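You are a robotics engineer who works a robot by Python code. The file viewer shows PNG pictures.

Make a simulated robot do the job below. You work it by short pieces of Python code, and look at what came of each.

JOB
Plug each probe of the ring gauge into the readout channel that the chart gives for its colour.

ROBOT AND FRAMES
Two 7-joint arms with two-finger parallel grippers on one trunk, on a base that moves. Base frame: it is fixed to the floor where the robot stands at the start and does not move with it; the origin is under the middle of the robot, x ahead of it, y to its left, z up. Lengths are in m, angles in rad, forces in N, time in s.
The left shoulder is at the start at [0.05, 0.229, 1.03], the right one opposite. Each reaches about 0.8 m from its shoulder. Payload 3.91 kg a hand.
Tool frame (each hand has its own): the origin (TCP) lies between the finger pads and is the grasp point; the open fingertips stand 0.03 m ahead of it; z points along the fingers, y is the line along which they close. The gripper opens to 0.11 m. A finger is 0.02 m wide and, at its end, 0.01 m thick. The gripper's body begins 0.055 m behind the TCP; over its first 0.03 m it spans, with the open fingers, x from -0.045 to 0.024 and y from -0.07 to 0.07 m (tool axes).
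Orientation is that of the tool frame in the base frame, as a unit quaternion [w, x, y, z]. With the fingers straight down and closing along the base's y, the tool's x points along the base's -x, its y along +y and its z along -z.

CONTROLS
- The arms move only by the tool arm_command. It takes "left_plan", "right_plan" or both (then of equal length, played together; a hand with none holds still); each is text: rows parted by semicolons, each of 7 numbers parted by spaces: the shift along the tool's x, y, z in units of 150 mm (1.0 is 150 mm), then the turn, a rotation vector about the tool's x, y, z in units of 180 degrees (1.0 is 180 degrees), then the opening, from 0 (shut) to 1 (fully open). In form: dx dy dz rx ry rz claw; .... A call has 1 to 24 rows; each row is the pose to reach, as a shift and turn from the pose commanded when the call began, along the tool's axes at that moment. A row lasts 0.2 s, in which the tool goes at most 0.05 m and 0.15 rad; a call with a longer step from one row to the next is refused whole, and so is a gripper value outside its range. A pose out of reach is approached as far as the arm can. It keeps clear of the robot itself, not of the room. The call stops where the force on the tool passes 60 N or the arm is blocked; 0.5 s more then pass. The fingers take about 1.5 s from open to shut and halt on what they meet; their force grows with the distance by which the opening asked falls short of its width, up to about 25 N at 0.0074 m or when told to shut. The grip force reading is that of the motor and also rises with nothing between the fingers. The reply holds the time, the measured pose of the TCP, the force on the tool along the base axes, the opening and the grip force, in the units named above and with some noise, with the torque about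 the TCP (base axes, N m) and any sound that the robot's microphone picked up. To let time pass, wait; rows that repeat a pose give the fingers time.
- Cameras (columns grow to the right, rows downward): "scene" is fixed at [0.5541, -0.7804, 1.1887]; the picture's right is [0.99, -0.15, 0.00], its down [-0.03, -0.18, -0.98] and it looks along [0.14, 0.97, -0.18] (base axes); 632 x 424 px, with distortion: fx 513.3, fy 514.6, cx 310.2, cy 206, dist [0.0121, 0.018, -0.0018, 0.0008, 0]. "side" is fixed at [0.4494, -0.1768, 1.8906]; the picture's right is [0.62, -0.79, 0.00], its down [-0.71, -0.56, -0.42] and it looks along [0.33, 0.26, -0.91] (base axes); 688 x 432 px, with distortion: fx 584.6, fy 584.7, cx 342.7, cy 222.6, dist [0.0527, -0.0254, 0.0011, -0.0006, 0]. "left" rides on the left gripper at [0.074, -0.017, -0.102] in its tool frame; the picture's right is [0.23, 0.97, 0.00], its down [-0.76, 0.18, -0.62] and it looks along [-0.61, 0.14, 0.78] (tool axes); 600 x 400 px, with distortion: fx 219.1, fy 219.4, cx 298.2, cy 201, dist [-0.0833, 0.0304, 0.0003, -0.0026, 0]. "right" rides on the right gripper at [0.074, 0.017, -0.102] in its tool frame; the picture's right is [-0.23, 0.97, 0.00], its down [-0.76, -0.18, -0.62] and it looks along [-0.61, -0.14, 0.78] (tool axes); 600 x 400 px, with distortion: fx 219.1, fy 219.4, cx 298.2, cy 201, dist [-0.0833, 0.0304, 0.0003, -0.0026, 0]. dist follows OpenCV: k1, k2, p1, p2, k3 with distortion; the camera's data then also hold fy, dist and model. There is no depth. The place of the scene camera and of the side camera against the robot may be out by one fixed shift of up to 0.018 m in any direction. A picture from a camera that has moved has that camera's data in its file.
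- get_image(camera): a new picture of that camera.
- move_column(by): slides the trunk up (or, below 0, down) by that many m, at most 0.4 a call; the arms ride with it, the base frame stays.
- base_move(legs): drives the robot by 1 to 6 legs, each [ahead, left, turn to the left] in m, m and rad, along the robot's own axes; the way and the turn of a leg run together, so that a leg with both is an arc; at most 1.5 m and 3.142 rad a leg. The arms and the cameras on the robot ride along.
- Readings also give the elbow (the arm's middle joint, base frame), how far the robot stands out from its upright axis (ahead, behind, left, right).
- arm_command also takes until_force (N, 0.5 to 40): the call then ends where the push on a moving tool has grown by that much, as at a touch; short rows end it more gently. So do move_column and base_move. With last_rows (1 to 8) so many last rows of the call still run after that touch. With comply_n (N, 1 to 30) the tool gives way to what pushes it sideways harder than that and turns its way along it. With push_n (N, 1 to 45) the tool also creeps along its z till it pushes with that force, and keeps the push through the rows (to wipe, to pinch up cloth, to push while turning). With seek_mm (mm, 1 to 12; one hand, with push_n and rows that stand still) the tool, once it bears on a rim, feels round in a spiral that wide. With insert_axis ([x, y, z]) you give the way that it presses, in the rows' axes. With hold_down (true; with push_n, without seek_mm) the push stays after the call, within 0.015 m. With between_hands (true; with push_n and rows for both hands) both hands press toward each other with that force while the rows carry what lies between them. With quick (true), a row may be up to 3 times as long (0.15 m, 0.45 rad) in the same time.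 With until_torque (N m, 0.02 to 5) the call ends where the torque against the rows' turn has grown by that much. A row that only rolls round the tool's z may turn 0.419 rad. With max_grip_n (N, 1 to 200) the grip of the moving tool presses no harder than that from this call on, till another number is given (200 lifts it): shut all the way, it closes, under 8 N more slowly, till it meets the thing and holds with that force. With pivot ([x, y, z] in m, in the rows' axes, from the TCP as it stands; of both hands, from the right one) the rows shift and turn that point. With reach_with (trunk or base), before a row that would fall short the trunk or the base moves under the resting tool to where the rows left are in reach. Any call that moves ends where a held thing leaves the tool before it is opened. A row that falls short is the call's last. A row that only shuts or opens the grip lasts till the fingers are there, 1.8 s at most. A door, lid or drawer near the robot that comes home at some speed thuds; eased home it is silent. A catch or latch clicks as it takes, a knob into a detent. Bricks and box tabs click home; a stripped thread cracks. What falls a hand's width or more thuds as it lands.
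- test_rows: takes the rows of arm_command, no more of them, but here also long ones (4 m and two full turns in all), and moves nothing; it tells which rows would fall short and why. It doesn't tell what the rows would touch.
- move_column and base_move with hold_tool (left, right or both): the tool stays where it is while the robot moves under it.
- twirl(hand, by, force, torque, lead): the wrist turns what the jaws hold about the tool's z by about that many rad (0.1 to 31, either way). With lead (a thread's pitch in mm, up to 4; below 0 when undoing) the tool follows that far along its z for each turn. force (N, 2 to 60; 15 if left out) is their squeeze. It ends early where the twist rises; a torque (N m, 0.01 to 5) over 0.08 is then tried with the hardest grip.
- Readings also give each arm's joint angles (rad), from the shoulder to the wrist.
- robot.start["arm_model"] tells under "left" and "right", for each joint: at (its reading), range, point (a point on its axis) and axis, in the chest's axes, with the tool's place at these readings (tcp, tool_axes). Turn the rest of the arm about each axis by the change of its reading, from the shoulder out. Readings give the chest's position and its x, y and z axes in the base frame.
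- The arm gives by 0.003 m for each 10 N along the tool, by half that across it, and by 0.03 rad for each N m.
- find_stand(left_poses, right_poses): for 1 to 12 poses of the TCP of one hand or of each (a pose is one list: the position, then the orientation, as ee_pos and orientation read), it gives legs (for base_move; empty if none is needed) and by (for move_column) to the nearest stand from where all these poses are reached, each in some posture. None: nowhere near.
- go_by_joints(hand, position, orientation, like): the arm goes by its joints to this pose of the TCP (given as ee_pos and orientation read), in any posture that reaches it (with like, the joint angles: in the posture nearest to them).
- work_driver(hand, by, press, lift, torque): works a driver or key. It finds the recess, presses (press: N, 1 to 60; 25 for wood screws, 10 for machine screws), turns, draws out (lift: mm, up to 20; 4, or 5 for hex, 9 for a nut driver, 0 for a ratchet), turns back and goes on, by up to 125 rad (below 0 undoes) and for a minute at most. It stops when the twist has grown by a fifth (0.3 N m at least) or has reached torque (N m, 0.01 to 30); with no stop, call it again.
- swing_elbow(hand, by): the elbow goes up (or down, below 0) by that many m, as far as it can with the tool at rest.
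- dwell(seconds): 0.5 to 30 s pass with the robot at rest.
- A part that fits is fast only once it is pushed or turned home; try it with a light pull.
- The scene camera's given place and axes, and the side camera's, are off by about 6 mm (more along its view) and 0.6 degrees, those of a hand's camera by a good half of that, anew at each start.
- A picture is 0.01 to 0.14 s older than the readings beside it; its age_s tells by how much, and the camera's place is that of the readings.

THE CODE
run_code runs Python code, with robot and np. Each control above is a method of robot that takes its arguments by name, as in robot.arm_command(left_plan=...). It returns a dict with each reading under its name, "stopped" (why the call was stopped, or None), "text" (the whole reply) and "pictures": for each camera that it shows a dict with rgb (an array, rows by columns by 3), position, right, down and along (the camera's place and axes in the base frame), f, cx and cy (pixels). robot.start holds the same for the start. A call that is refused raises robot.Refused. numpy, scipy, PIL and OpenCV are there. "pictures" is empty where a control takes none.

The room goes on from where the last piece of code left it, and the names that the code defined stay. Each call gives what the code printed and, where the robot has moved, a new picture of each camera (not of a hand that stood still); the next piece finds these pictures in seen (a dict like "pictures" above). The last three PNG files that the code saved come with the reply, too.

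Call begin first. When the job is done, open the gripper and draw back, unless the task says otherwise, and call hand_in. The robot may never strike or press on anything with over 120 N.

Request:
begin()

```text
The code runs in /workdir/runs/start0.
clock: 0.0
left_ee_pos: [0.2665, 0.1116, 1.2455]
left_orientation: [0.0, -0.001, 1.0, 0.0]
left_contact_force: [-0.2, -0.5, 0.4]
left_moment: [0.02, 0.0, -0.01]
left_finger_gap: 0.11
left_grip_force: 0.0
left_joint angles: [2.747, 0.482, -1.707, 1.501, -0.508, 2.011, -1.937]
left_elbow: [0.1646, 0.3539, 1.2934]
right_ee_pos: [0.3899, -0.1473, 1.1604]
right_orientation: [0.0, 0.0, 1.0, 0.0]
right_contact_force: [-0.6, 0.6, -0.6]
right_moment: [0.05, 0.0, 0.06]
right_finger_gap: 0.1101
right_grip_force: 0.1
right_joint angles: [2.297, 0.562, -1.527, 1.497, -0.941, 2.011, -2.044]
right_elbow: [0.2567, -0.3786, 1.2132]
trunk travel left (down, up): [-0.25, 0.253]
robot x, y, heading: [-0.0015, -0.0006, -0.001]
stands out: [0.436, 0.295, 0.42, 0.44]
chest position: [-0.0001, 0.0001, 1.0299]
chest axes: [[1.0, 0.0, 0.0], [0.0, 1.0, 0.0], [0.0, 0.0, 1.0]]
at 0 s; pictures: scene, right, left, side
```

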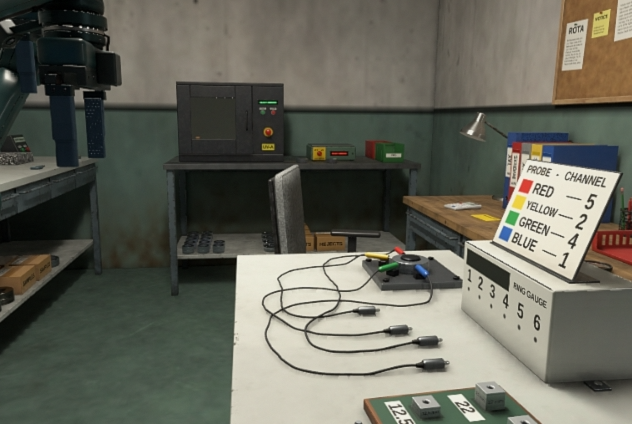

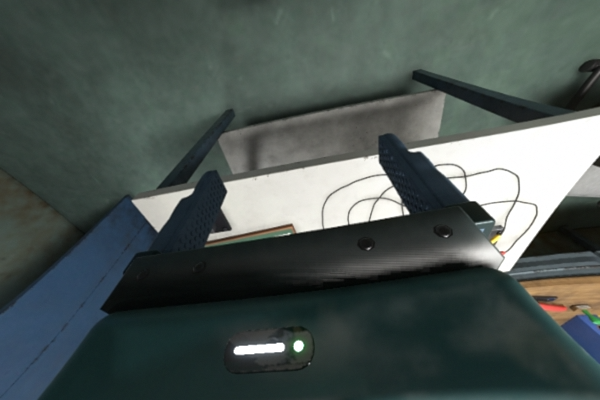

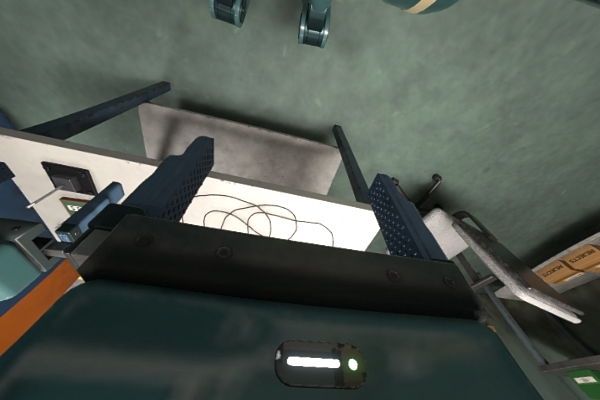

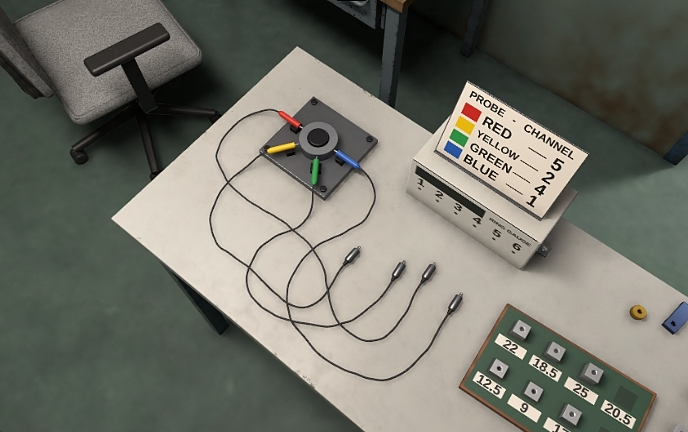

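```python
import cv2, os
from PIL import Image
print(robot.start.keys())
P=robot.start['pictures']
for k,v in P.items():
    print(k,{a:(b if a!='rgb' else b.shape) for a,b in v.items()})
def zoom(pic,box,s,name):
    im=pic['rgb'] if isinstance(pic,dict) else pic
    x0,y0,x1,y1=box
    c=cv2.resize(np.ascontiguousarray(im[y0:y1,x0:x1]),None,fx=s,fy=s,interpolation=cv2.INTER_CUBIC)
    Image.fromarray(c).save(name)
zoom(P['side'],(190,80,490,400),4,'a.png')
zoom(P['scene'],(230,150,632,424),3.5,'b.png')
print(robot.start['arm_model'])
print(robot.start['text'])
```

```text
dict_keys(['stopped', 'text', 'clock', 'left_ee_pos', 'left_orientation', 'left_contact_force', 'left_moment', 'left_finger_gap', 'left_grip_force', 'left_joint angles', 'left_elbow', 'right_ee_pos', 'right_orientation', 'right_contact_force', 'right_moment', 'right_finger_gap', 'right_grip_force', 'right_joint angles', 'right_elbow', 'trunk travel left (down, up)', 'robot x, y, heading', 'stands out', 'chest position', 'chest axes', 'pictures', 'arm_model'])
scene {'position': array([ 0.5541, -0.7804,  1.1887]), 'right': array([ 0.9894, -0.1455,  0.    ]), 'down': array([-0.0266, -0.181 , -0.9831]), 'along': array([ 0.143 ,  0.9727, -0.1829]), 'f': 513.3, 'cx': 310.2, 'cy': 206.0, 'fy': 514.6, 'dist': array([ 0.0121,  0.018 , -0.0018,  0.0008,  0.    ]), 'model': 'radial', 'age_s': 0.064, 'rgb': (424, 632, 3)}
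right {'position': array([ 0.3152, -0.1311,  1.261 ]), 'right': array([ 2.263e-01,  9.741e-01, -1.000e-04]), 'down': array([ 0.763 , -0.1772,  0.6217]), 'along': array([ 0.6055, -0.1408, -0.7833]), 'f': 219.1, 'cx': 298.2, 'cy': 201.0, 'fy': 219.4, 'dist': array([-0.0833,  0.0304,  0.0003, -0.0026,  0.    ]), 'model': 'radial', 'age_s': 0.039, 'rgb': (400, 600, 3)}
left {'position': array([0.1937, 0.0941, 1.3463]), 'right': array([-0.2289,  0.9735, -0.0014]), 'down': array([0.7606, 0.1797, 0.6239]), 'along': array([ 0.6076,  0.1418, -0.7815]), 'f': 219.1, 'cx': 298.2, 'cy': 201.0, 'fy': 219.4, 'dist': array([-0.0833,  0.0304,  0.0003, -0.0026,  0.    ]), 'model': 'radial', 'age_s': 0.048, 'rgb': (400, 600, 3)}
side {'position': array([ 0.4494, -0.1768,  1.8906]), 'right': array([ 0.6153, -0.7883,  0.    ]), 'down': array([-0.7144, -0.5577, -0.4226]), 'along': array([ 0.3331,  0.26  , -0.9063]), 'f': 584.6, 'cx': 342.7, 'cy': 222.6, 'fy': 584.7, 'dist': array([ 0.0527, -0.0254,  0.0011, -0.0006,  0.    ]), 'model': 'radial', 'age_s': 0.047, 'rgb': (432, 688, 3)}
{'left': {'at': [2.74645, 0.48206, -1.70746, 1.50186, -0.50859, 2.00992, -1.93749], 'range': [[-1.15192, 2.96706], [-0.40143, 2.56563], [-2.56563, 2.56563], [0.03491, 2.51327], [-2.86234, 2.86234], [-2.00713, 2.00713], [-3.00197, 3.00197]], 'point': [[0.05, 0.1646, 0.0], [0.05, 0.229, 0.0], [0.0817, 0.2721, 0.0761], [0.1618, 0.3551, 0.261], [0.1994, 0.2846, 0.3177], [0.2657, 0.1125, 0.4048], [0.2658, 0.1124, 0.3498]], 'axis': [[0.0, -1.0, 0.0], [-0.923, 0.0, 0.3849], [-0.341, -0.4635, -0.8178], [0.8901, 0.1207, -0.4396], [-0.3252, 0.8438, -0.4269], [0.9329, 0.36, 0.0009], [-0.0015, 0.0015, 1.0]], 'slides': [False, False, False, False, False, False, False], 'tcp': [0.266, 0.1122, 0.2148], 'tool_axes': [[-1.0, -0.0015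, -0.0015], [-0.0015, 1.0, -0.0015], [0.0015, -0.0015, -1.0]]}, 'right': {'at': [2.2965, 0.56147, -1.52664, 1.49837, -0.94126, 2.00992, -2.04378], 'range': [[-1.15192, 2.96706], [-0.40143, 2.56563], [-2.56563, 2.56563], [0.03491, 2.51327], [-2.86234, 2.86234], [-2.00713, 2.00713], [-3.00197, 3.00197]], 'point': [[0.05, -0.1646, 0.0], [0.05, -0.229, 0.0], [0.1089, -0.2785, 0.0522], [0.2537, -0.3771, 0.1819], [0.3055, -0.3117, 0.2334], [0.3898, -0.1475, 0.3202], [0.3898, -0.1475, 0.2652]], 'axis': [[0.0, -1.0, 0.0], [0.6636, 0.0, -0.7481], [0.6332, -0.5324, 0.5618], [-0.6806, -0.0374, 0.7317], [0.4135, 0.8049, 0.4257], [-0.8896, 0.4567, 0.0005], [-0.0002, 0.0008, -1.0]], 'slides': [False, False, False, False, False, False, False], 'tcp': [0.3898, -0.1474, 0.1302], 'tool_axes': [[-1.0, 0.0012, 0.0002], [0.0012, 1.0, 0.0007], [-0.0002, 0.0008, -1.0]]}}
clock: 0.0
left_ee_pos: [0.2665, 0.1116, 1.2455]
left_orientation: [0.0, -0.001, 1.0, 0.0]
left_contact_force: [-0.2, -0.5, 0.4]
left_moment: [0.02, 0.0, -0.01]
left_finger_gap: 0.11
left_grip_force: 0.0
left_joint angles: [2.747, 0.482, -1.707, 1.501, -0.508, 2.011, -1.937]
left_elbow: [0.1646, 0.3539, 1.2934]
right_ee_pos: [0.3899, -0.1473, 1.1604]
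right_orientation: [0.0, 0.0, 1.0, 0.0]
right_contact_force: [-0.6, 0.6, -0.6]
right_moment: [0.05, 0.0, 0.06]
right_finger_gap: 0.1101
right_grip_force: 0.1
right_joint angles: [2.297, 0.562, -1.527, 1.497, -0.941, 2.011, -2.044]
right_elbow: [0.2567, -0.3786, 1.2132]
trunk travel left (down, up): [-0.25, 0.253]
robot x, y, heading: [-0.0015, -0.0006, -0.001]
stands out: [0.436, 0.295, 0.42, 0.44]
chest position: [-0.0001, 0.0001, 1.0299]
chest axes: [[1.0, 0.0, 0.0], [0.0, 1.0, 0.0], [0.0, 0.0, 1.0]]
at 0 s; pictures: a.png, b.png
```

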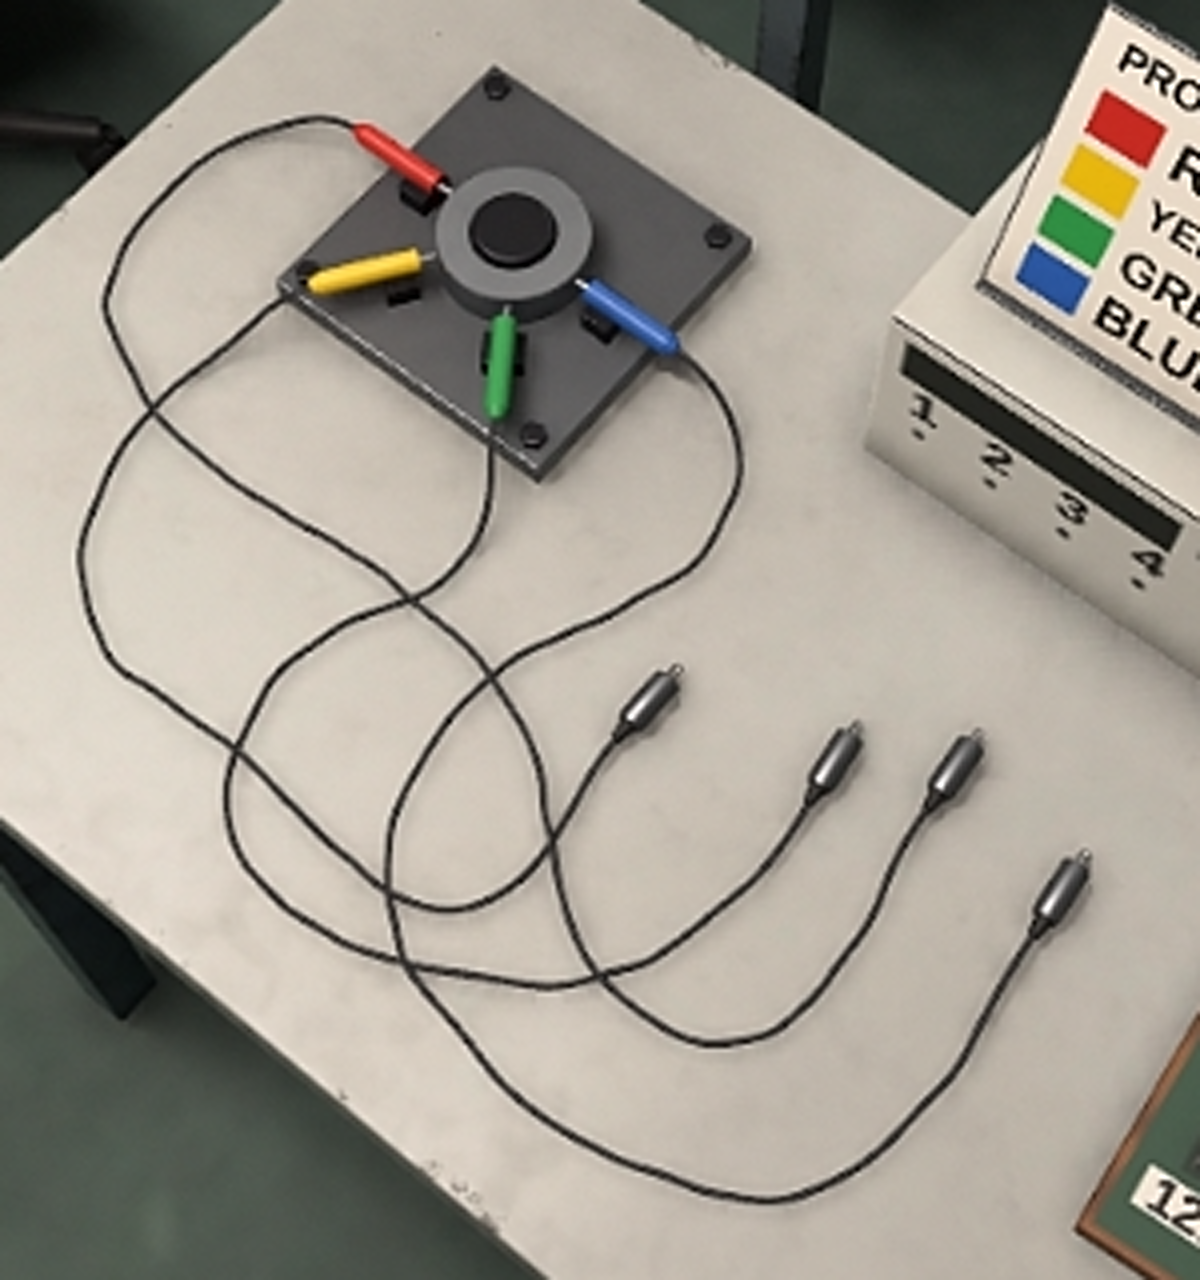

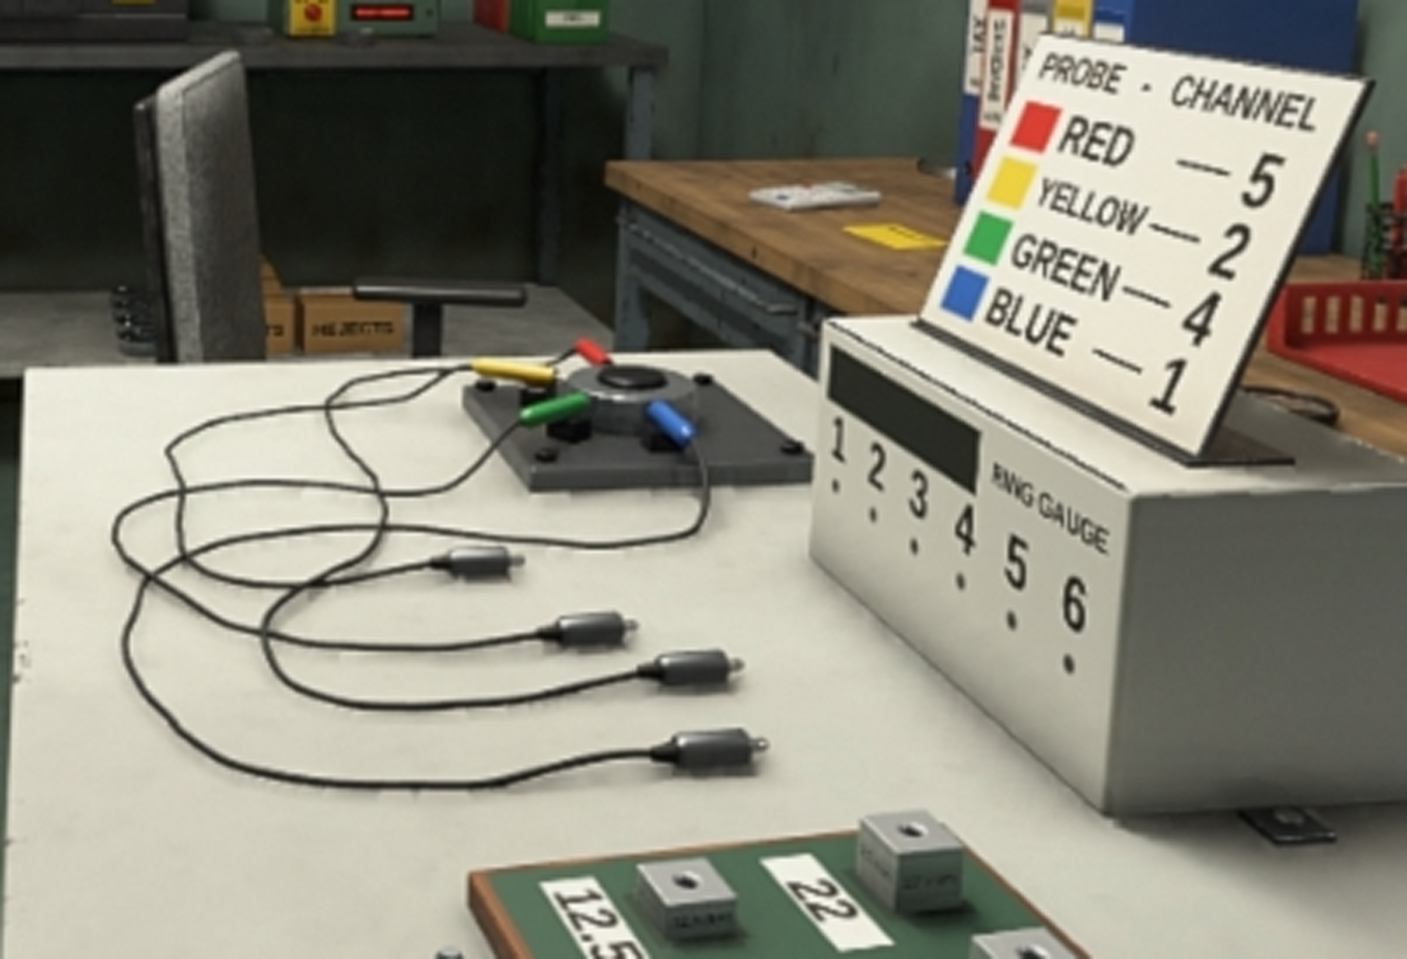

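```python
from scipy.spatial.transform import Rotation as Rot
def K(p): return np.array([[p['f'],0,p['cx']],[0,p['fy'],p['cy']],[0,0,1.]])
def Rc(p): return np.array([p['right'],p['down'],p['along']]).T
def ray(p,uv):
    n=cv2.undistortPointsIter(np.array([[uv]],float),K(p),np.array(p['dist'],float),None,None,(3,100,1e-9))[0,0]
    d=Rc(p)@np.array([n[0],n[1],1.]); return np.array(p['position'],float),d/np.linalg.norm(d)
def proj(p,X):
    X=np.atleast_2d(np.array(X,float)); c=(X-p['position'])@Rc(p)
    return cv2.projectPoints(c,np.zeros(3),np.zeros(3),K(p),np.array(p['dist'],float))[0][:,0]
def tri(*obs):
    A=np.zeros((3,3));b=np.zeros(3);rs=[]
    for p,uv in obs:
        o,d=ray(p,uv);M=np.eye(3)-np.outer(d,d);A+=M;b+=M@o;rs.append((o,M))
    X=np.linalg.solve(A,b)
    return X,[float(np.linalg.norm(M@(X-o))) for o,M in rs]
def onz(p,uv,z):
    o,d=ray(p,uv);return o+d*(z-o[2])/d[2]
np.set_printoptions(precision=4,suppress=True)
sd=lambda x,y:((x+.5)/4-.5+190,(y+.5)/4-.5+80)
sc=lambda x,y:((x+.5)/3.5-.5+230,(y+.5)/3.5-.5+150)
for n,a,b in [('A',(650,700),(480,561)),('B',(836,760),(592,628)),('C',(957,768),(695,667)),('D',(1062,890),(714,748)),
  ('Atip',(680,665),(525,560)),('Btip',(858,722),(638,625)),('Ctip',(981,730),(745,665)),('Dtip',(1087,850),(769,744)),
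  ('s1',(919,435),(836,486)),('s2',(991,483),(873,515)),('s3',(1063,533),(914,546)),('s4',(1138,583),(961,581)),('boxbl',(866,445),(811,556)),('boxtl',(893,317),(824,322))]:
    print(n,*tri((P['side'],sd(*a)),(P['scene'],sc(*b))))
zoom(P['side'],(390,130,600,290),6,'a.png')
zoom(P['scene'],(450,230,632,400),6,'b.png')
```

```text
A [0.7876 0.0692 0.8377] [0.005830957528655826, 0.00583095752865615]
B [ 0.8181 -0.0196  0.8382] [0.005509144823459638, 0.005509144823459429]
C [ 0.85   -0.0672  0.8388] [0.005542619819035735, 0.00554261981903548]
D [ 0.8302 -0.1394  0.8389] [0.005628478386610568, 0.005628478386610774]
Atip [0.8114 0.0691 0.8369] [0.005812179936752551, 0.005812179936752541]
Btip [ 0.8413 -0.0163  0.8368] [0.005168993503068689, 0.00516899350306854]
Ctip [ 0.8741 -0.0651  0.8372] [0.0053127547639806785, 0.005312754763980571]
Dtip [ 0.8541 -0.1379  0.838 ] [0.005526389235580273, 0.0055263892355805685]
s1 [0.9656 0.0416 0.8791] [0.006039613514214276, 0.006039613514214408]
s2 [ 0.9648 -0.0009  0.8795] [0.006331528025402632, 0.006331528025402505]
s3 [ 0.9636 -0.0432  0.8801] [0.006050500390316417, 0.0060505003903166465]
s4 [ 0.9633 -0.0856  0.8805] [0.005911901004741887, 0.005911901004742028]
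boxbl [0.9687 0.0702 0.8302] [0.00671364474111974, 0.006713644741119731]
boxtl [0.9679 0.0697 0.9579] [0.006402627199194684, 0.0064026271991945456]
at 0 s; pictures: a.png, b.png
```

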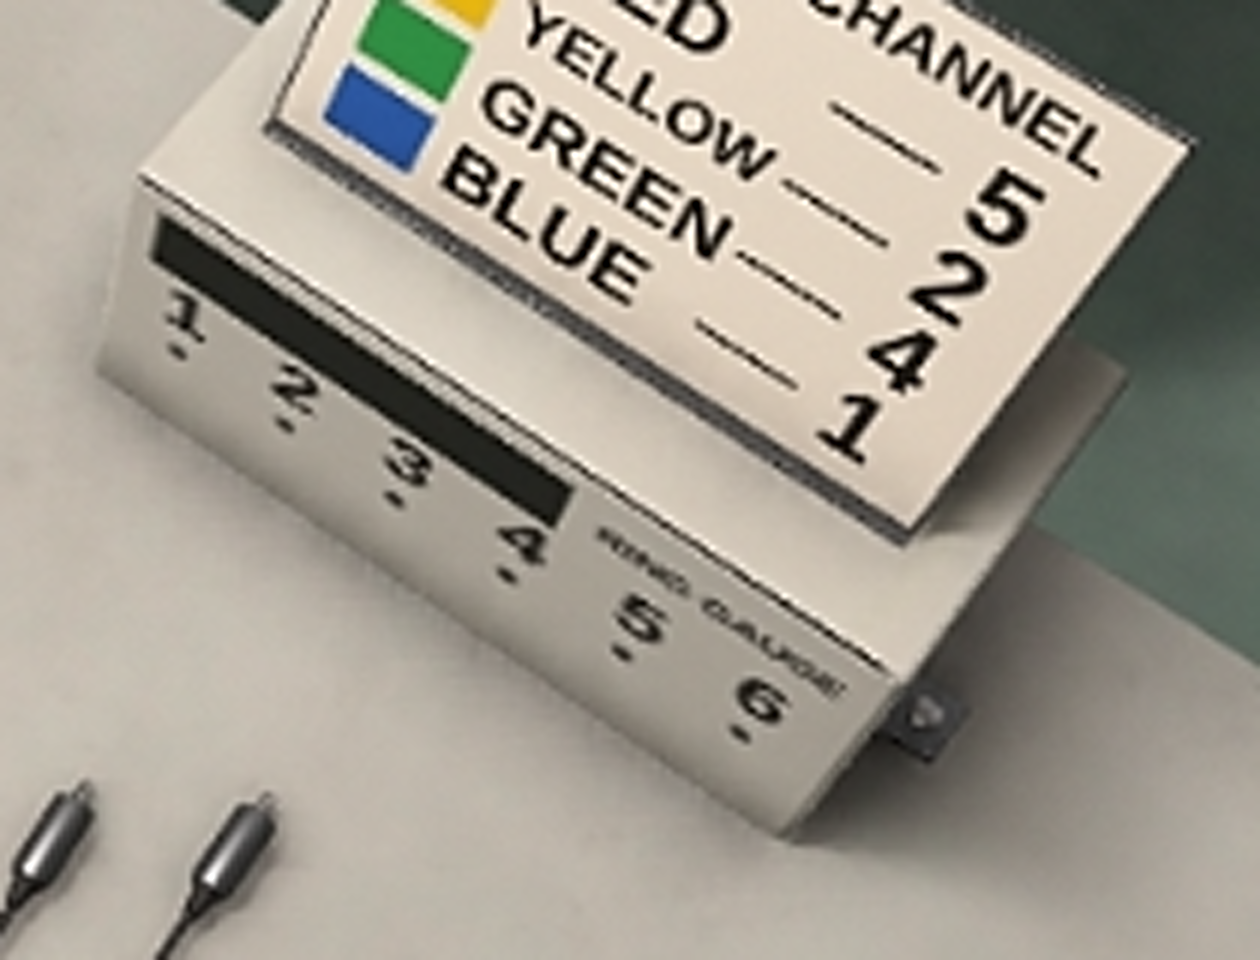

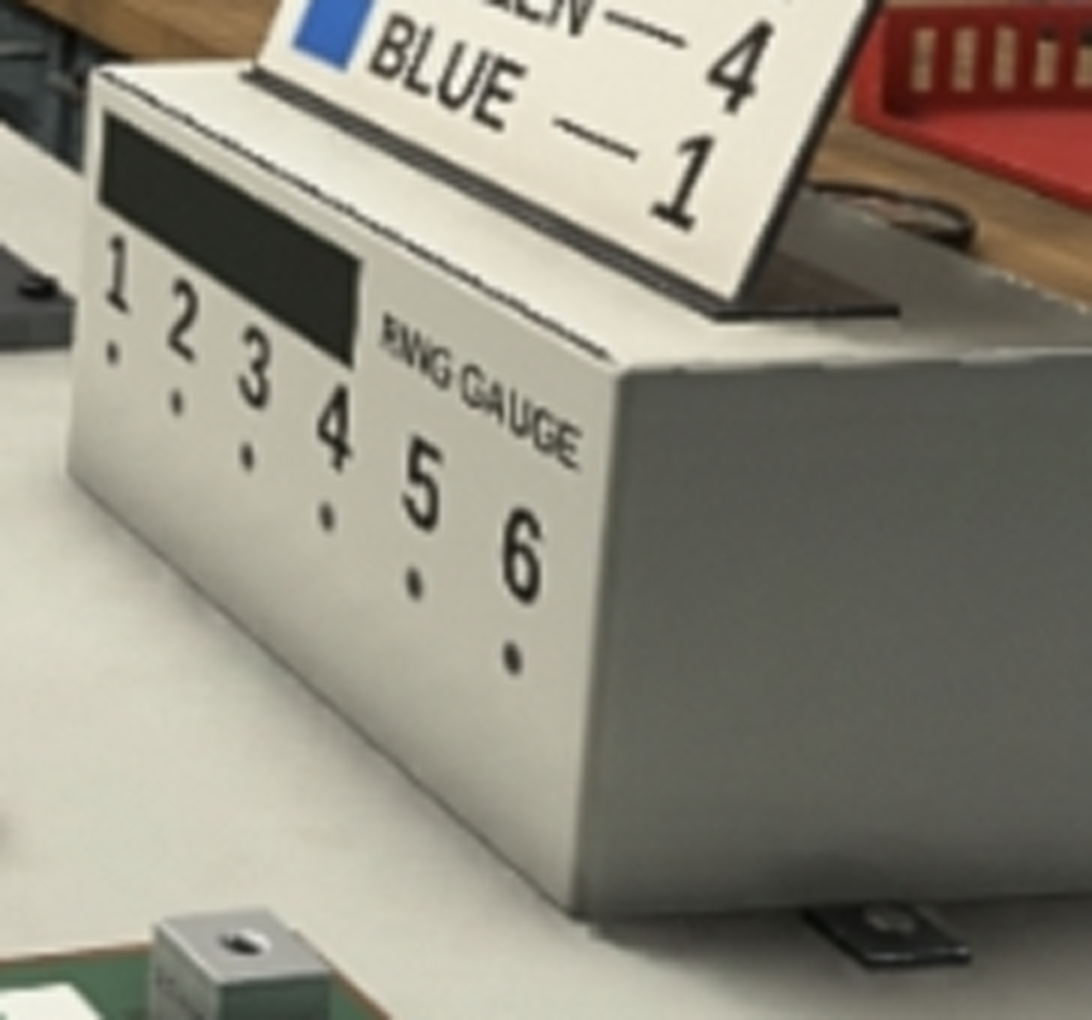

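```python
for uv in [(111,218),(297,46),(360,431),(688,300),(230,320)]:
    print(uv,onz(P['side'],uv,0.83))
sd6=lambda x,y:((x+.5)/6-.5+390,(y+.5)/6-.5+130)
sc6=lambda x,y:((x+.5)/6-.5+450,(y+.5)/6-.5+230)
SK_side=[sd6(*a) for a in [(178,352),(286,425),(395,499),(508,575),(622,654),(740,734)]]
SK_scene=[sc6(*a) for a in [(113,353),(177,403),(248,458),(327,517),(414,583),(512,659)]]
for a,b in zip(SK_side,SK_scene): print(tri((P['side'],a),(P['scene'],b)))
def ori(tilt,yaw=0.):
    t=np.radians(tilt)
    z=np.array([np.sin(t),0,-np.cos(t)]);y=np.array([0,1.,0]);x=np.cross(y,z)
    return Rot.from_euler('z',yaw,degrees=True).as_matrix()@np.array([x,y,z]).T
def q_of(R):
    q=Rot.from_matrix(R).as_quat();return [float(q[3]),float(q[0]),float(q[1]),float(q[2])]
def R_of(q): return Rot.from_quat([q[1],q[2],q[3],q[0]]).as_matrix()
q=q_of(ori(28))
poses=[[0.775,0.069,0.86]+q,[0.82,-0.139,0.86]+q,[0.94,0.042,0.90]+q,[0.94,-0.128,0.90]+q,[0.8,0,1.0]+q]
print(robot.find_stand(right_poses=poses)['text'])
print(robot.find_stand(left_poses=poses)['text'])
```

```text
(111, 218) [0.5632 0.4978 0.83  ]
(297, 46) [1.1302 0.489  0.83  ]
(360, 431) [ 0.5483 -0.1372  0.83  ]
(688, 300) [ 1.1096 -0.4762  0.83  ]
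(230, 320) [0.5542 0.1695 0.83  ]
(array([0.9656, 0.042 , 0.8791]), [0.00606456509452736, 0.00606456509452766])
(array([ 0.9647, -0.0008,  0.8795]), [0.0061938208202412665, 0.006193820820241279])
(array([ 0.9641, -0.043 ,  0.8796]), [0.006141933874538239, 0.006141933874538125])
(array([ 0.9632, -0.0858,  0.8805]), [0.006098926078714383, 0.006098926078714145])
(array([ 0.962 , -0.1283,  0.8811]), [0.005850284409632039, 0.00585028440963175])
(array([ 0.9612, -0.171 ,  0.8813]), [0.005865810461774259, 0.005865810461774371])
legs: [[0.3, 0.075, 0.0], [0.0, 0.0, 0.262]]
by: 0.0
legs: [[0.3, -0.15, 0.0], [0.0, 0.0, -0.262]]
by: 0.0
at 0 s; pictures: scene, side
```

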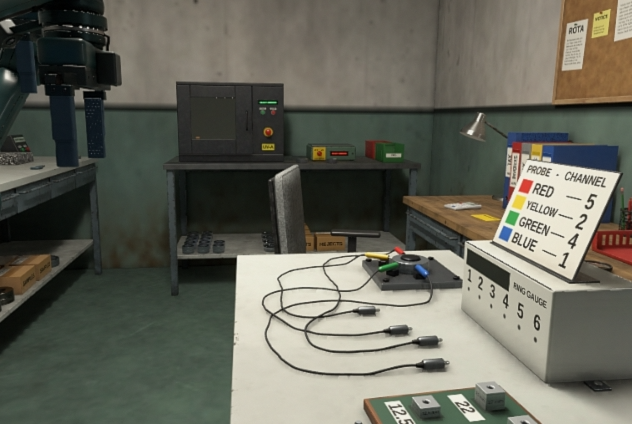

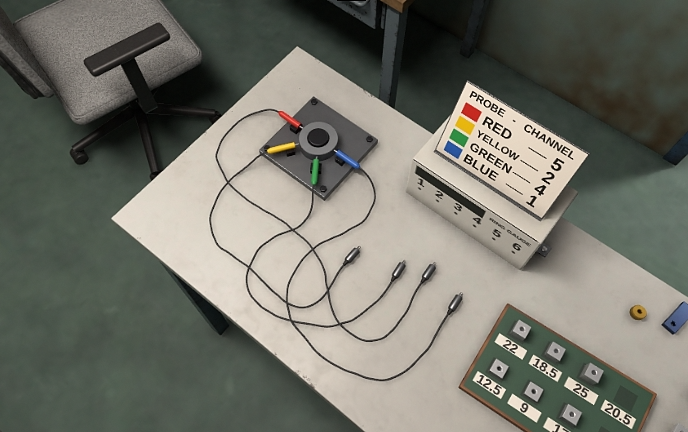

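```python
L=P['left'];Rr=P['right']
for n,uv in [('wheel1',(228,26)),('wheel2',(313,46)),('legR',(168,85)),('legL',(336,127))]:
    print(n,onz(L,uv,0.0))
for n,uv in [('legR',(232,112)),('legL',(415,74))]:
    print(n,onz(Rr,uv,0.0))
print('shelfR',tri((L,(138,103)),(Rr,(219,134))))
print('shelfL',tri((L,(340,148)),(Rr,(445,90))))
zoom(L,(100,0,500,260),3,'a.png')
zoom(Rr,(100,50,600,280),2.5,'b.png')
```

```text
wheel1 [ 0.2429 -0.2504  0.    ]
wheel2 [0.2296 0.1806 0.    ]
legR [ 0.5887 -0.574   0.    ]
legL [0.61   0.4336 0.    ]
legR [ 0.5825 -0.5757  0.    ]
legL [0.6077 0.4261 0.    ]
shelfR (array([ 0.5833, -0.5387,  0.3581]), [0.0043500754416963714, 0.004350075441696587])
shelfL (array([0.6139, 0.4099, 0.3196]), [0.00436256165987273, 0.004362561659872869])
at 0 s; pictures: a.png, b.png
```

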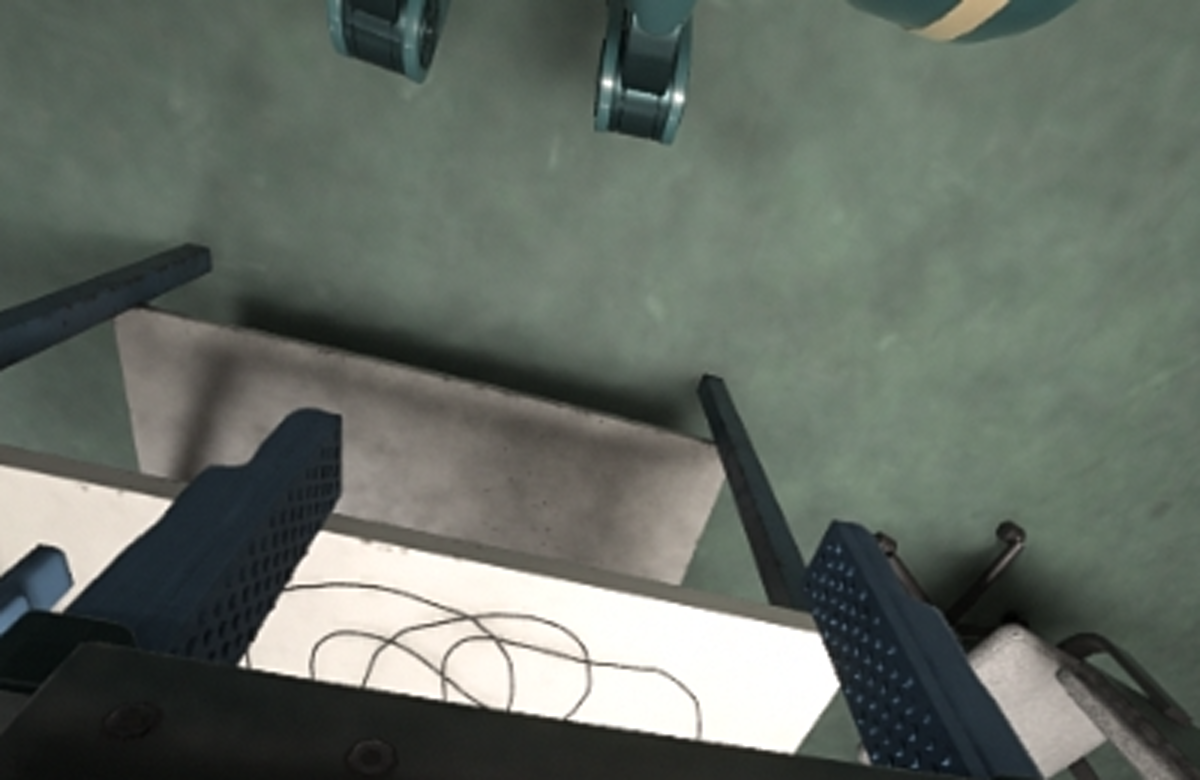

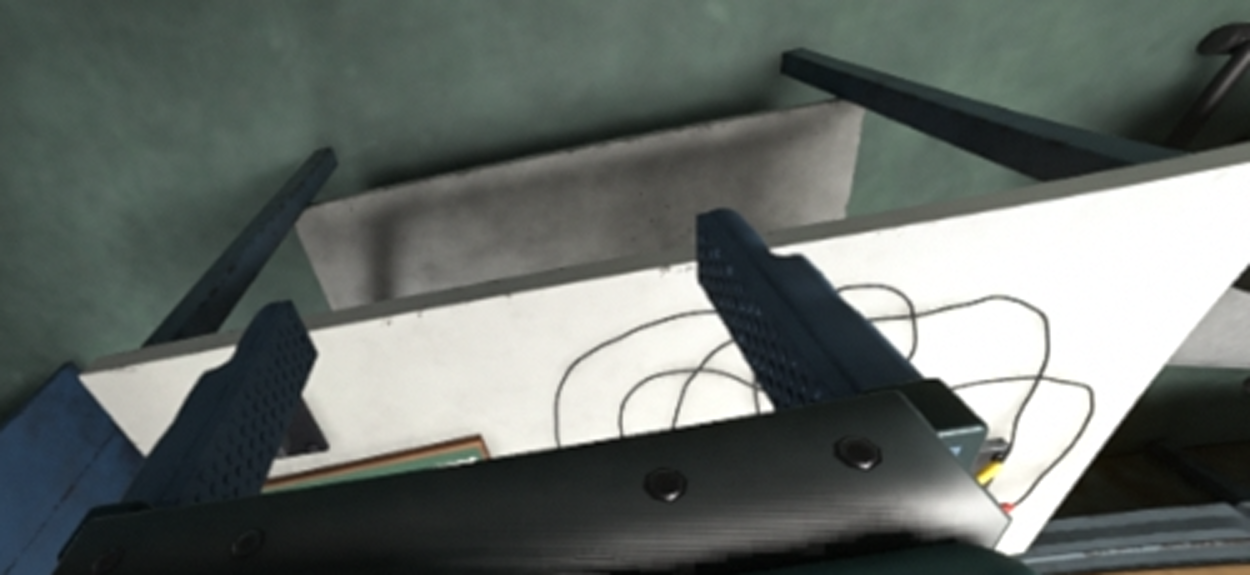

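```python
S=robot.base_move(legs=[[0.28,0.075,0.0],[0,0,0.24]])
print(S['text'])
```

```text
clock: 3.1
left_ee_pos: [0.5139, 0.248, 1.245]
left_orientation: [0.001, -0.12, 0.993, -0.001]
left_contact_force: [-0.2, 0.6, 0.5]
left_moment: [0.02, 0.0, -0.03]
left_finger_gap: 0.11
left_grip_force: 0.0
left_joint angles: [2.747, 0.482, -1.707, 1.503, -0.508, 2.011, -1.937]
left_elbow: [0.3567, 0.4582, 1.2883]
right_ee_pos: [0.6961, 0.026, 1.1599]
right_orientation: [0.0, -0.12, 0.993, 0.0]
right_contact_force: [0.7, -0.5, 0.3]
right_moment: [-0.02, -0.02, 0.01]
right_finger_gap: 0.1101
right_grip_force: 0.0
right_joint angles: [2.297, 0.562, -1.527, 1.497, -0.941, 2.011, -2.044]
right_elbow: [0.6199, -0.2305, 1.2134]
trunk travel left (down, up): [-0.25, 0.253]
robot x, y, heading: [0.2797, 0.0767, 0.239]
stands out: [0.436, 0.295, 0.421, 0.44]
chest position: [0.283, 0.0763, 1.0301]
chest axes: [[0.971, 0.2393, 0.0], [-0.2393, 0.971, -0.0002], [-0.0001, 0.0001, 1.0]]
at 3 s; pictures: scene, right, left, side
```

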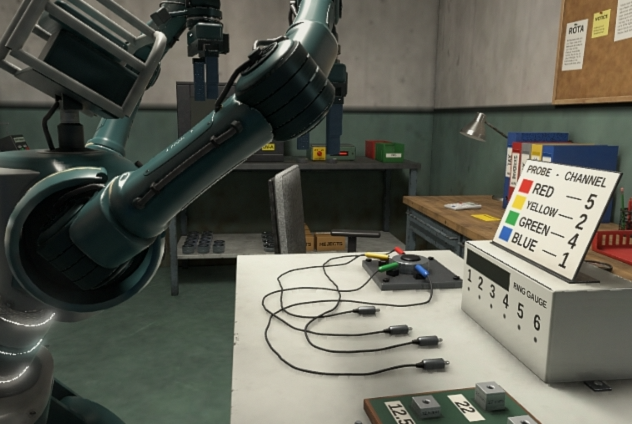

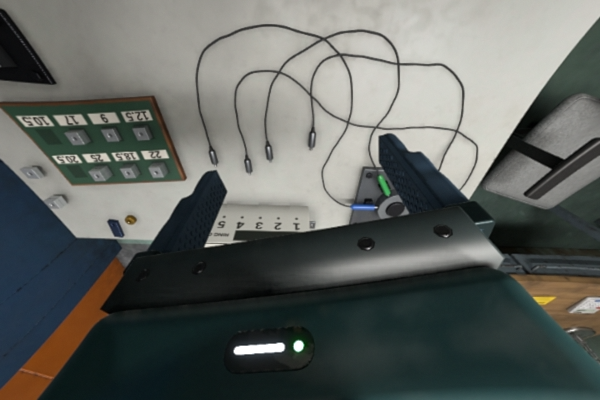

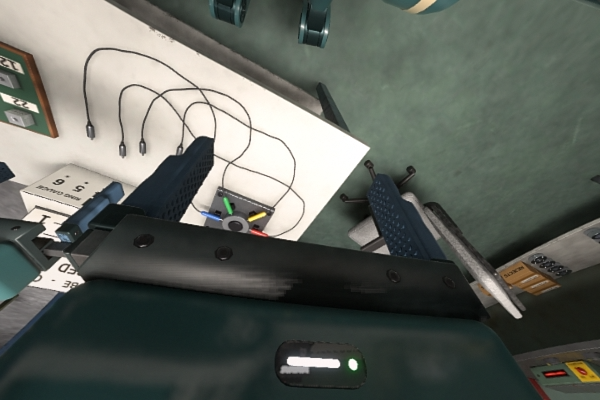

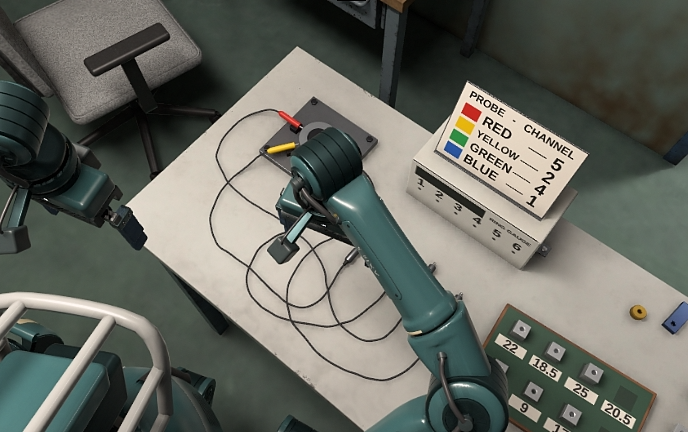

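```python
GR={'right':1.0,'left':1.0}
def pose(h='right'): return np.array(S[h+'_ee_pos'],float),R_of(S[h+'_orientation'])
def rows_to(h,p1,R1,g,step=0.03,rstep=0.1,hold=0):
    p0,R0=pose(h)
    if R1 is None: R1=R0
    d=R0.T@(np.array(p1)-p0); rv=Rot.from_matrix(R0.T@R1).as_rotvec()
    n=int(max(1,np.ceil(np.linalg.norm(d)/step),np.ceil(np.linalg.norm(rv)/rstep)))
    rows=[list(d*i/n/0.15)+list(rv*i/n/np.pi)+[g] for i in range(1,n+1)]
    rows+= [rows[-1]]*hold
    return rows
def txt(rows): return '; '.join(' '.join('%.5f'%v for v in r) for r in rows)
def brief(h='right'):
    p,R=pose(h)
    print('t',S['clock'],'pos',p,'tilt %.1f yaw %.1f roll %.1f'%(np.degrees(np.arctan2(np.hypot(R[0,2],R[1,2]),-R[2,2])),np.degrees(np.arctan2(-R[0,1],R[1,1])),np.degrees(np.arcsin(R[2,1]))),'F',S[h+'_contact_force'],'M',S[h+'_moment'],'gap',S[h+'_finger_gap'],'grip',S[h+'_grip_force'],'stop',S['stopped'])
    extra=[l for l in S['text'].split('\n') if not any(l.startswith(k) for k in ('clock','left_','right_','trunk','robot x','stands','chest'))]
    if extra: print('   ',extra)
def move(p1,R1=None,g=None,h='right',step=0.03,rstep=0.1,hold=0,**kw):
    global S
    if g is not None: GR[h]=g
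    rows=rows_to(h,p1,R1,GR[h],step,rstep,hold)
    assert len(rows)<=24,len(rows)
    S=robot.arm_command(**{h+'_plan':txt(rows)},**kw); brief(h); return S
def rel(d,g=None,h='right',**kw):
    p,R=pose(h); return move(p+np.array(d),None,g,h,**kw)
def test(p1,R1,h='right'):
    print(robot.test_rows(**{h+'_plan':txt(rows_to(h,p1,R1,GR[h],0.04,0.14))})['text'])
def snap(c):
    r=robot.get_image(camera=c); return r['pictures'][c]
for p in [[0.80,-0.05,0.98],[0.84,-0.067,0.857],[0.775,0.069,0.857],[0.95,0.042,0.90],[0.95,-0.128,0.90]]:
    test(p,ori(28))
```

```text
every row is in reach
every row is in reach
every row is in reach
every row is in reach
every row is in reach
at 3 s; pictures: scene, side
```

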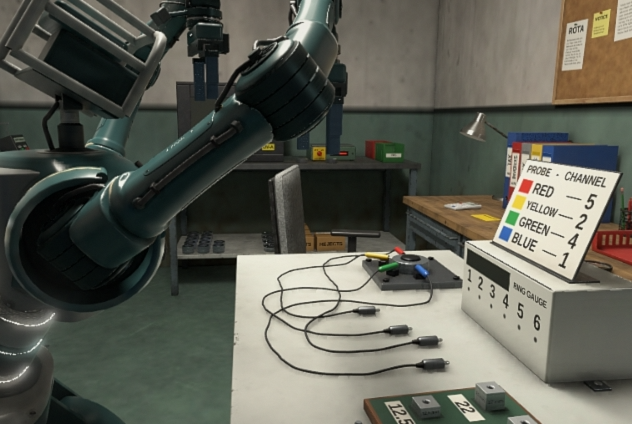

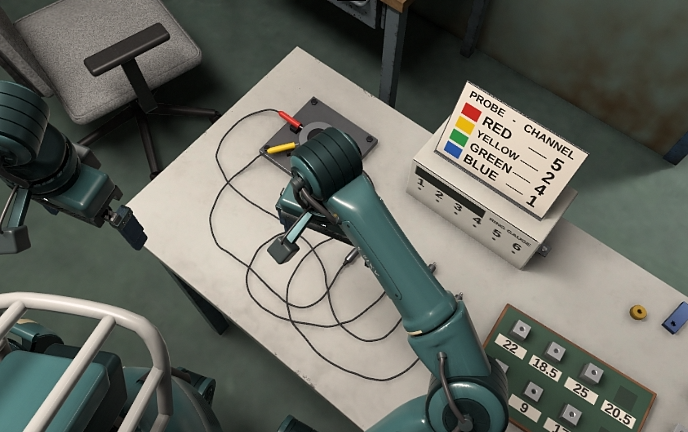

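```python
move([0.70,0.08,0.97],ori(0))
V=[]
p=snap('right');V.append(p)
zoom(p,(0,0,600,260),2.5,'a.png')
```

```text
t 5.0 pos [0.7001 0.0784 0.9704] tilt 0.3 yaw 0.1 roll 0.2 F [-0.2, 0.4, -0.3] M [-0.01, -0.05, -0.01] gap 0.1101 grip 0.0 stop None
    ["right joints allow a turn about the tool's z of: [5.061, -1.396]"]
at 5 s; pictures: scene, right, side, a.png
```

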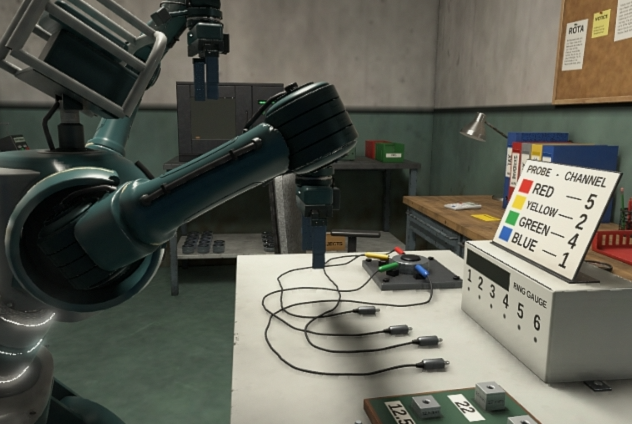

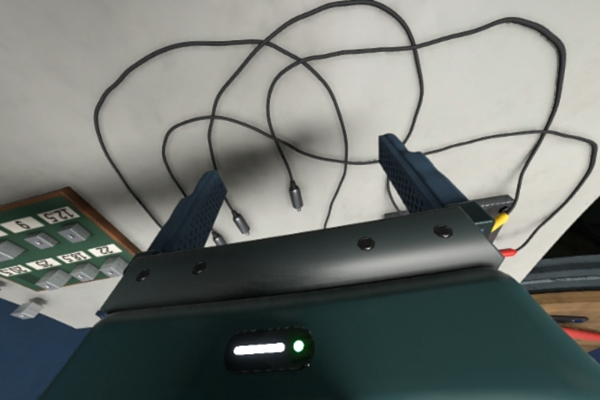

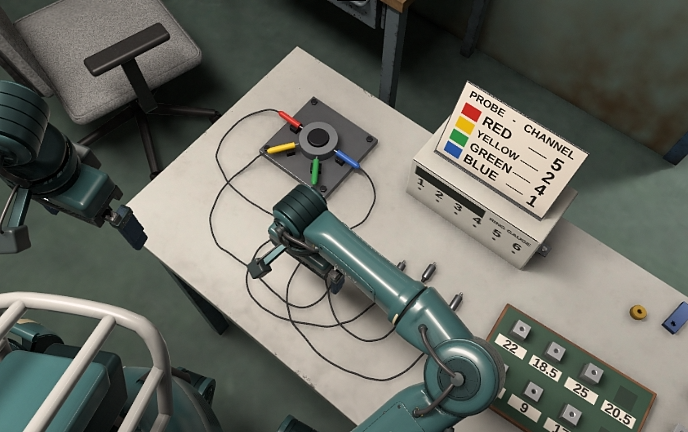

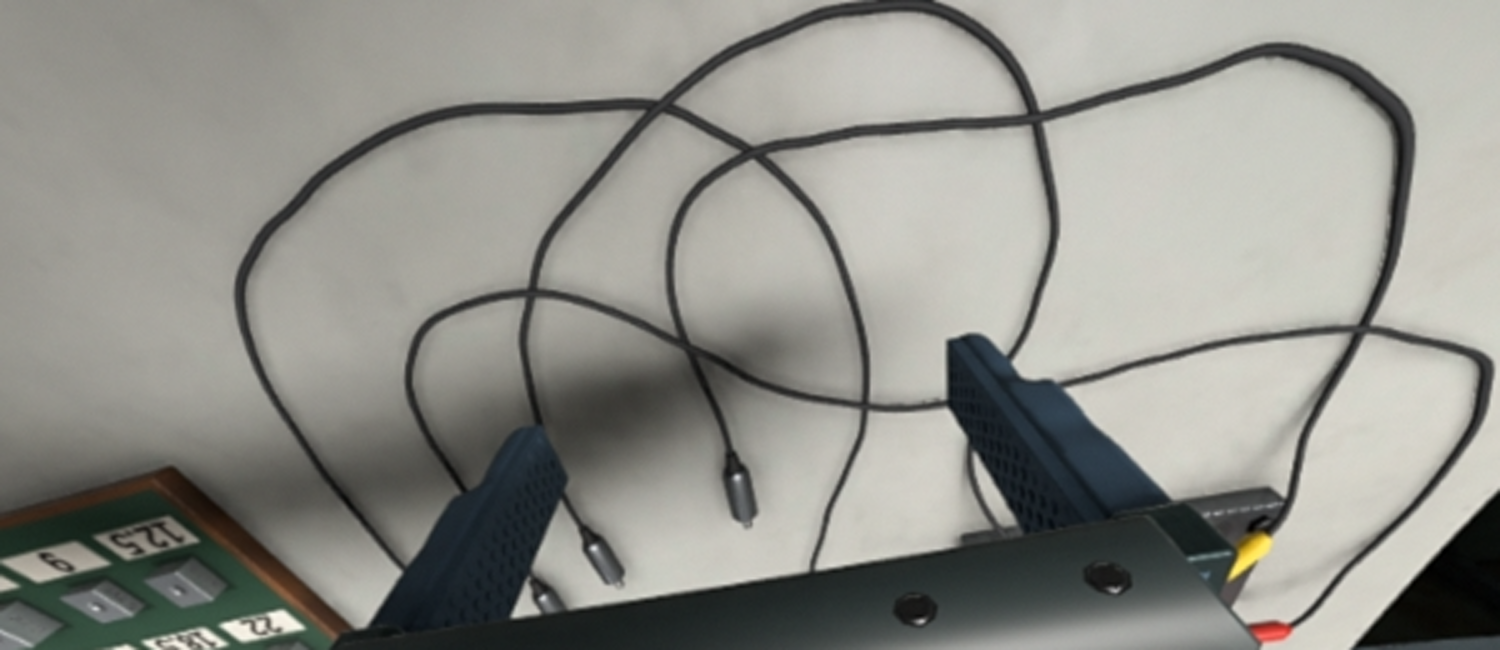

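```python
def view():
    p=snap('right');p['tcp'],p['R']=pose();V.append(p);return p
V=[]
move([0.82,-0.06,0.93],ori(10),hold=1); view()
move([0.89,-0.12,0.92],ori(25),hold=1); view()
move([0.89,0.0,0.92],ori(25),hold=1); view()
for i,n in enumerate('abc'): zoom(V[i],(100,0,500,260),3.5,n+'.png')
```

```text
t 6.9 pos [ 0.8211 -0.0583  0.9312] tilt 10.1 yaw -0.4 roll -0.2 F [0.7, 0.0, 0.0] M [-0.01, -0.01, 0.01] gap 0.1101 grip 0.1 stop None
    ["right joints allow a turn about the tool's z of: [5.061, -0.873]"]
t 8.3 pos [ 0.8891 -0.1213  0.9206] tilt 24.8 yaw 0.2 roll -0.0 F [0.6, 0.4, 0.3] M [-0.03, -0.01, 0.0] gap 0.1101 grip 0.1 stop None
    ["right joints allow a turn about the tool's z of: [5.236, -0.698]"]
t 9.8 pos [0.8899 0.0018 0.9184] tilt 24.8 yaw 0.2 roll -0.2 F [-0.6, 0.6, -0.4] M [-0.01, -0.02, 0.0] gap 0.1101 grip 0.1 stop None
    ["right joints allow a turn about the tool's z of: [4.887, -1.047]"]
at 10 s; pictures: scene, right, side, a.png, b.png, c.png
```

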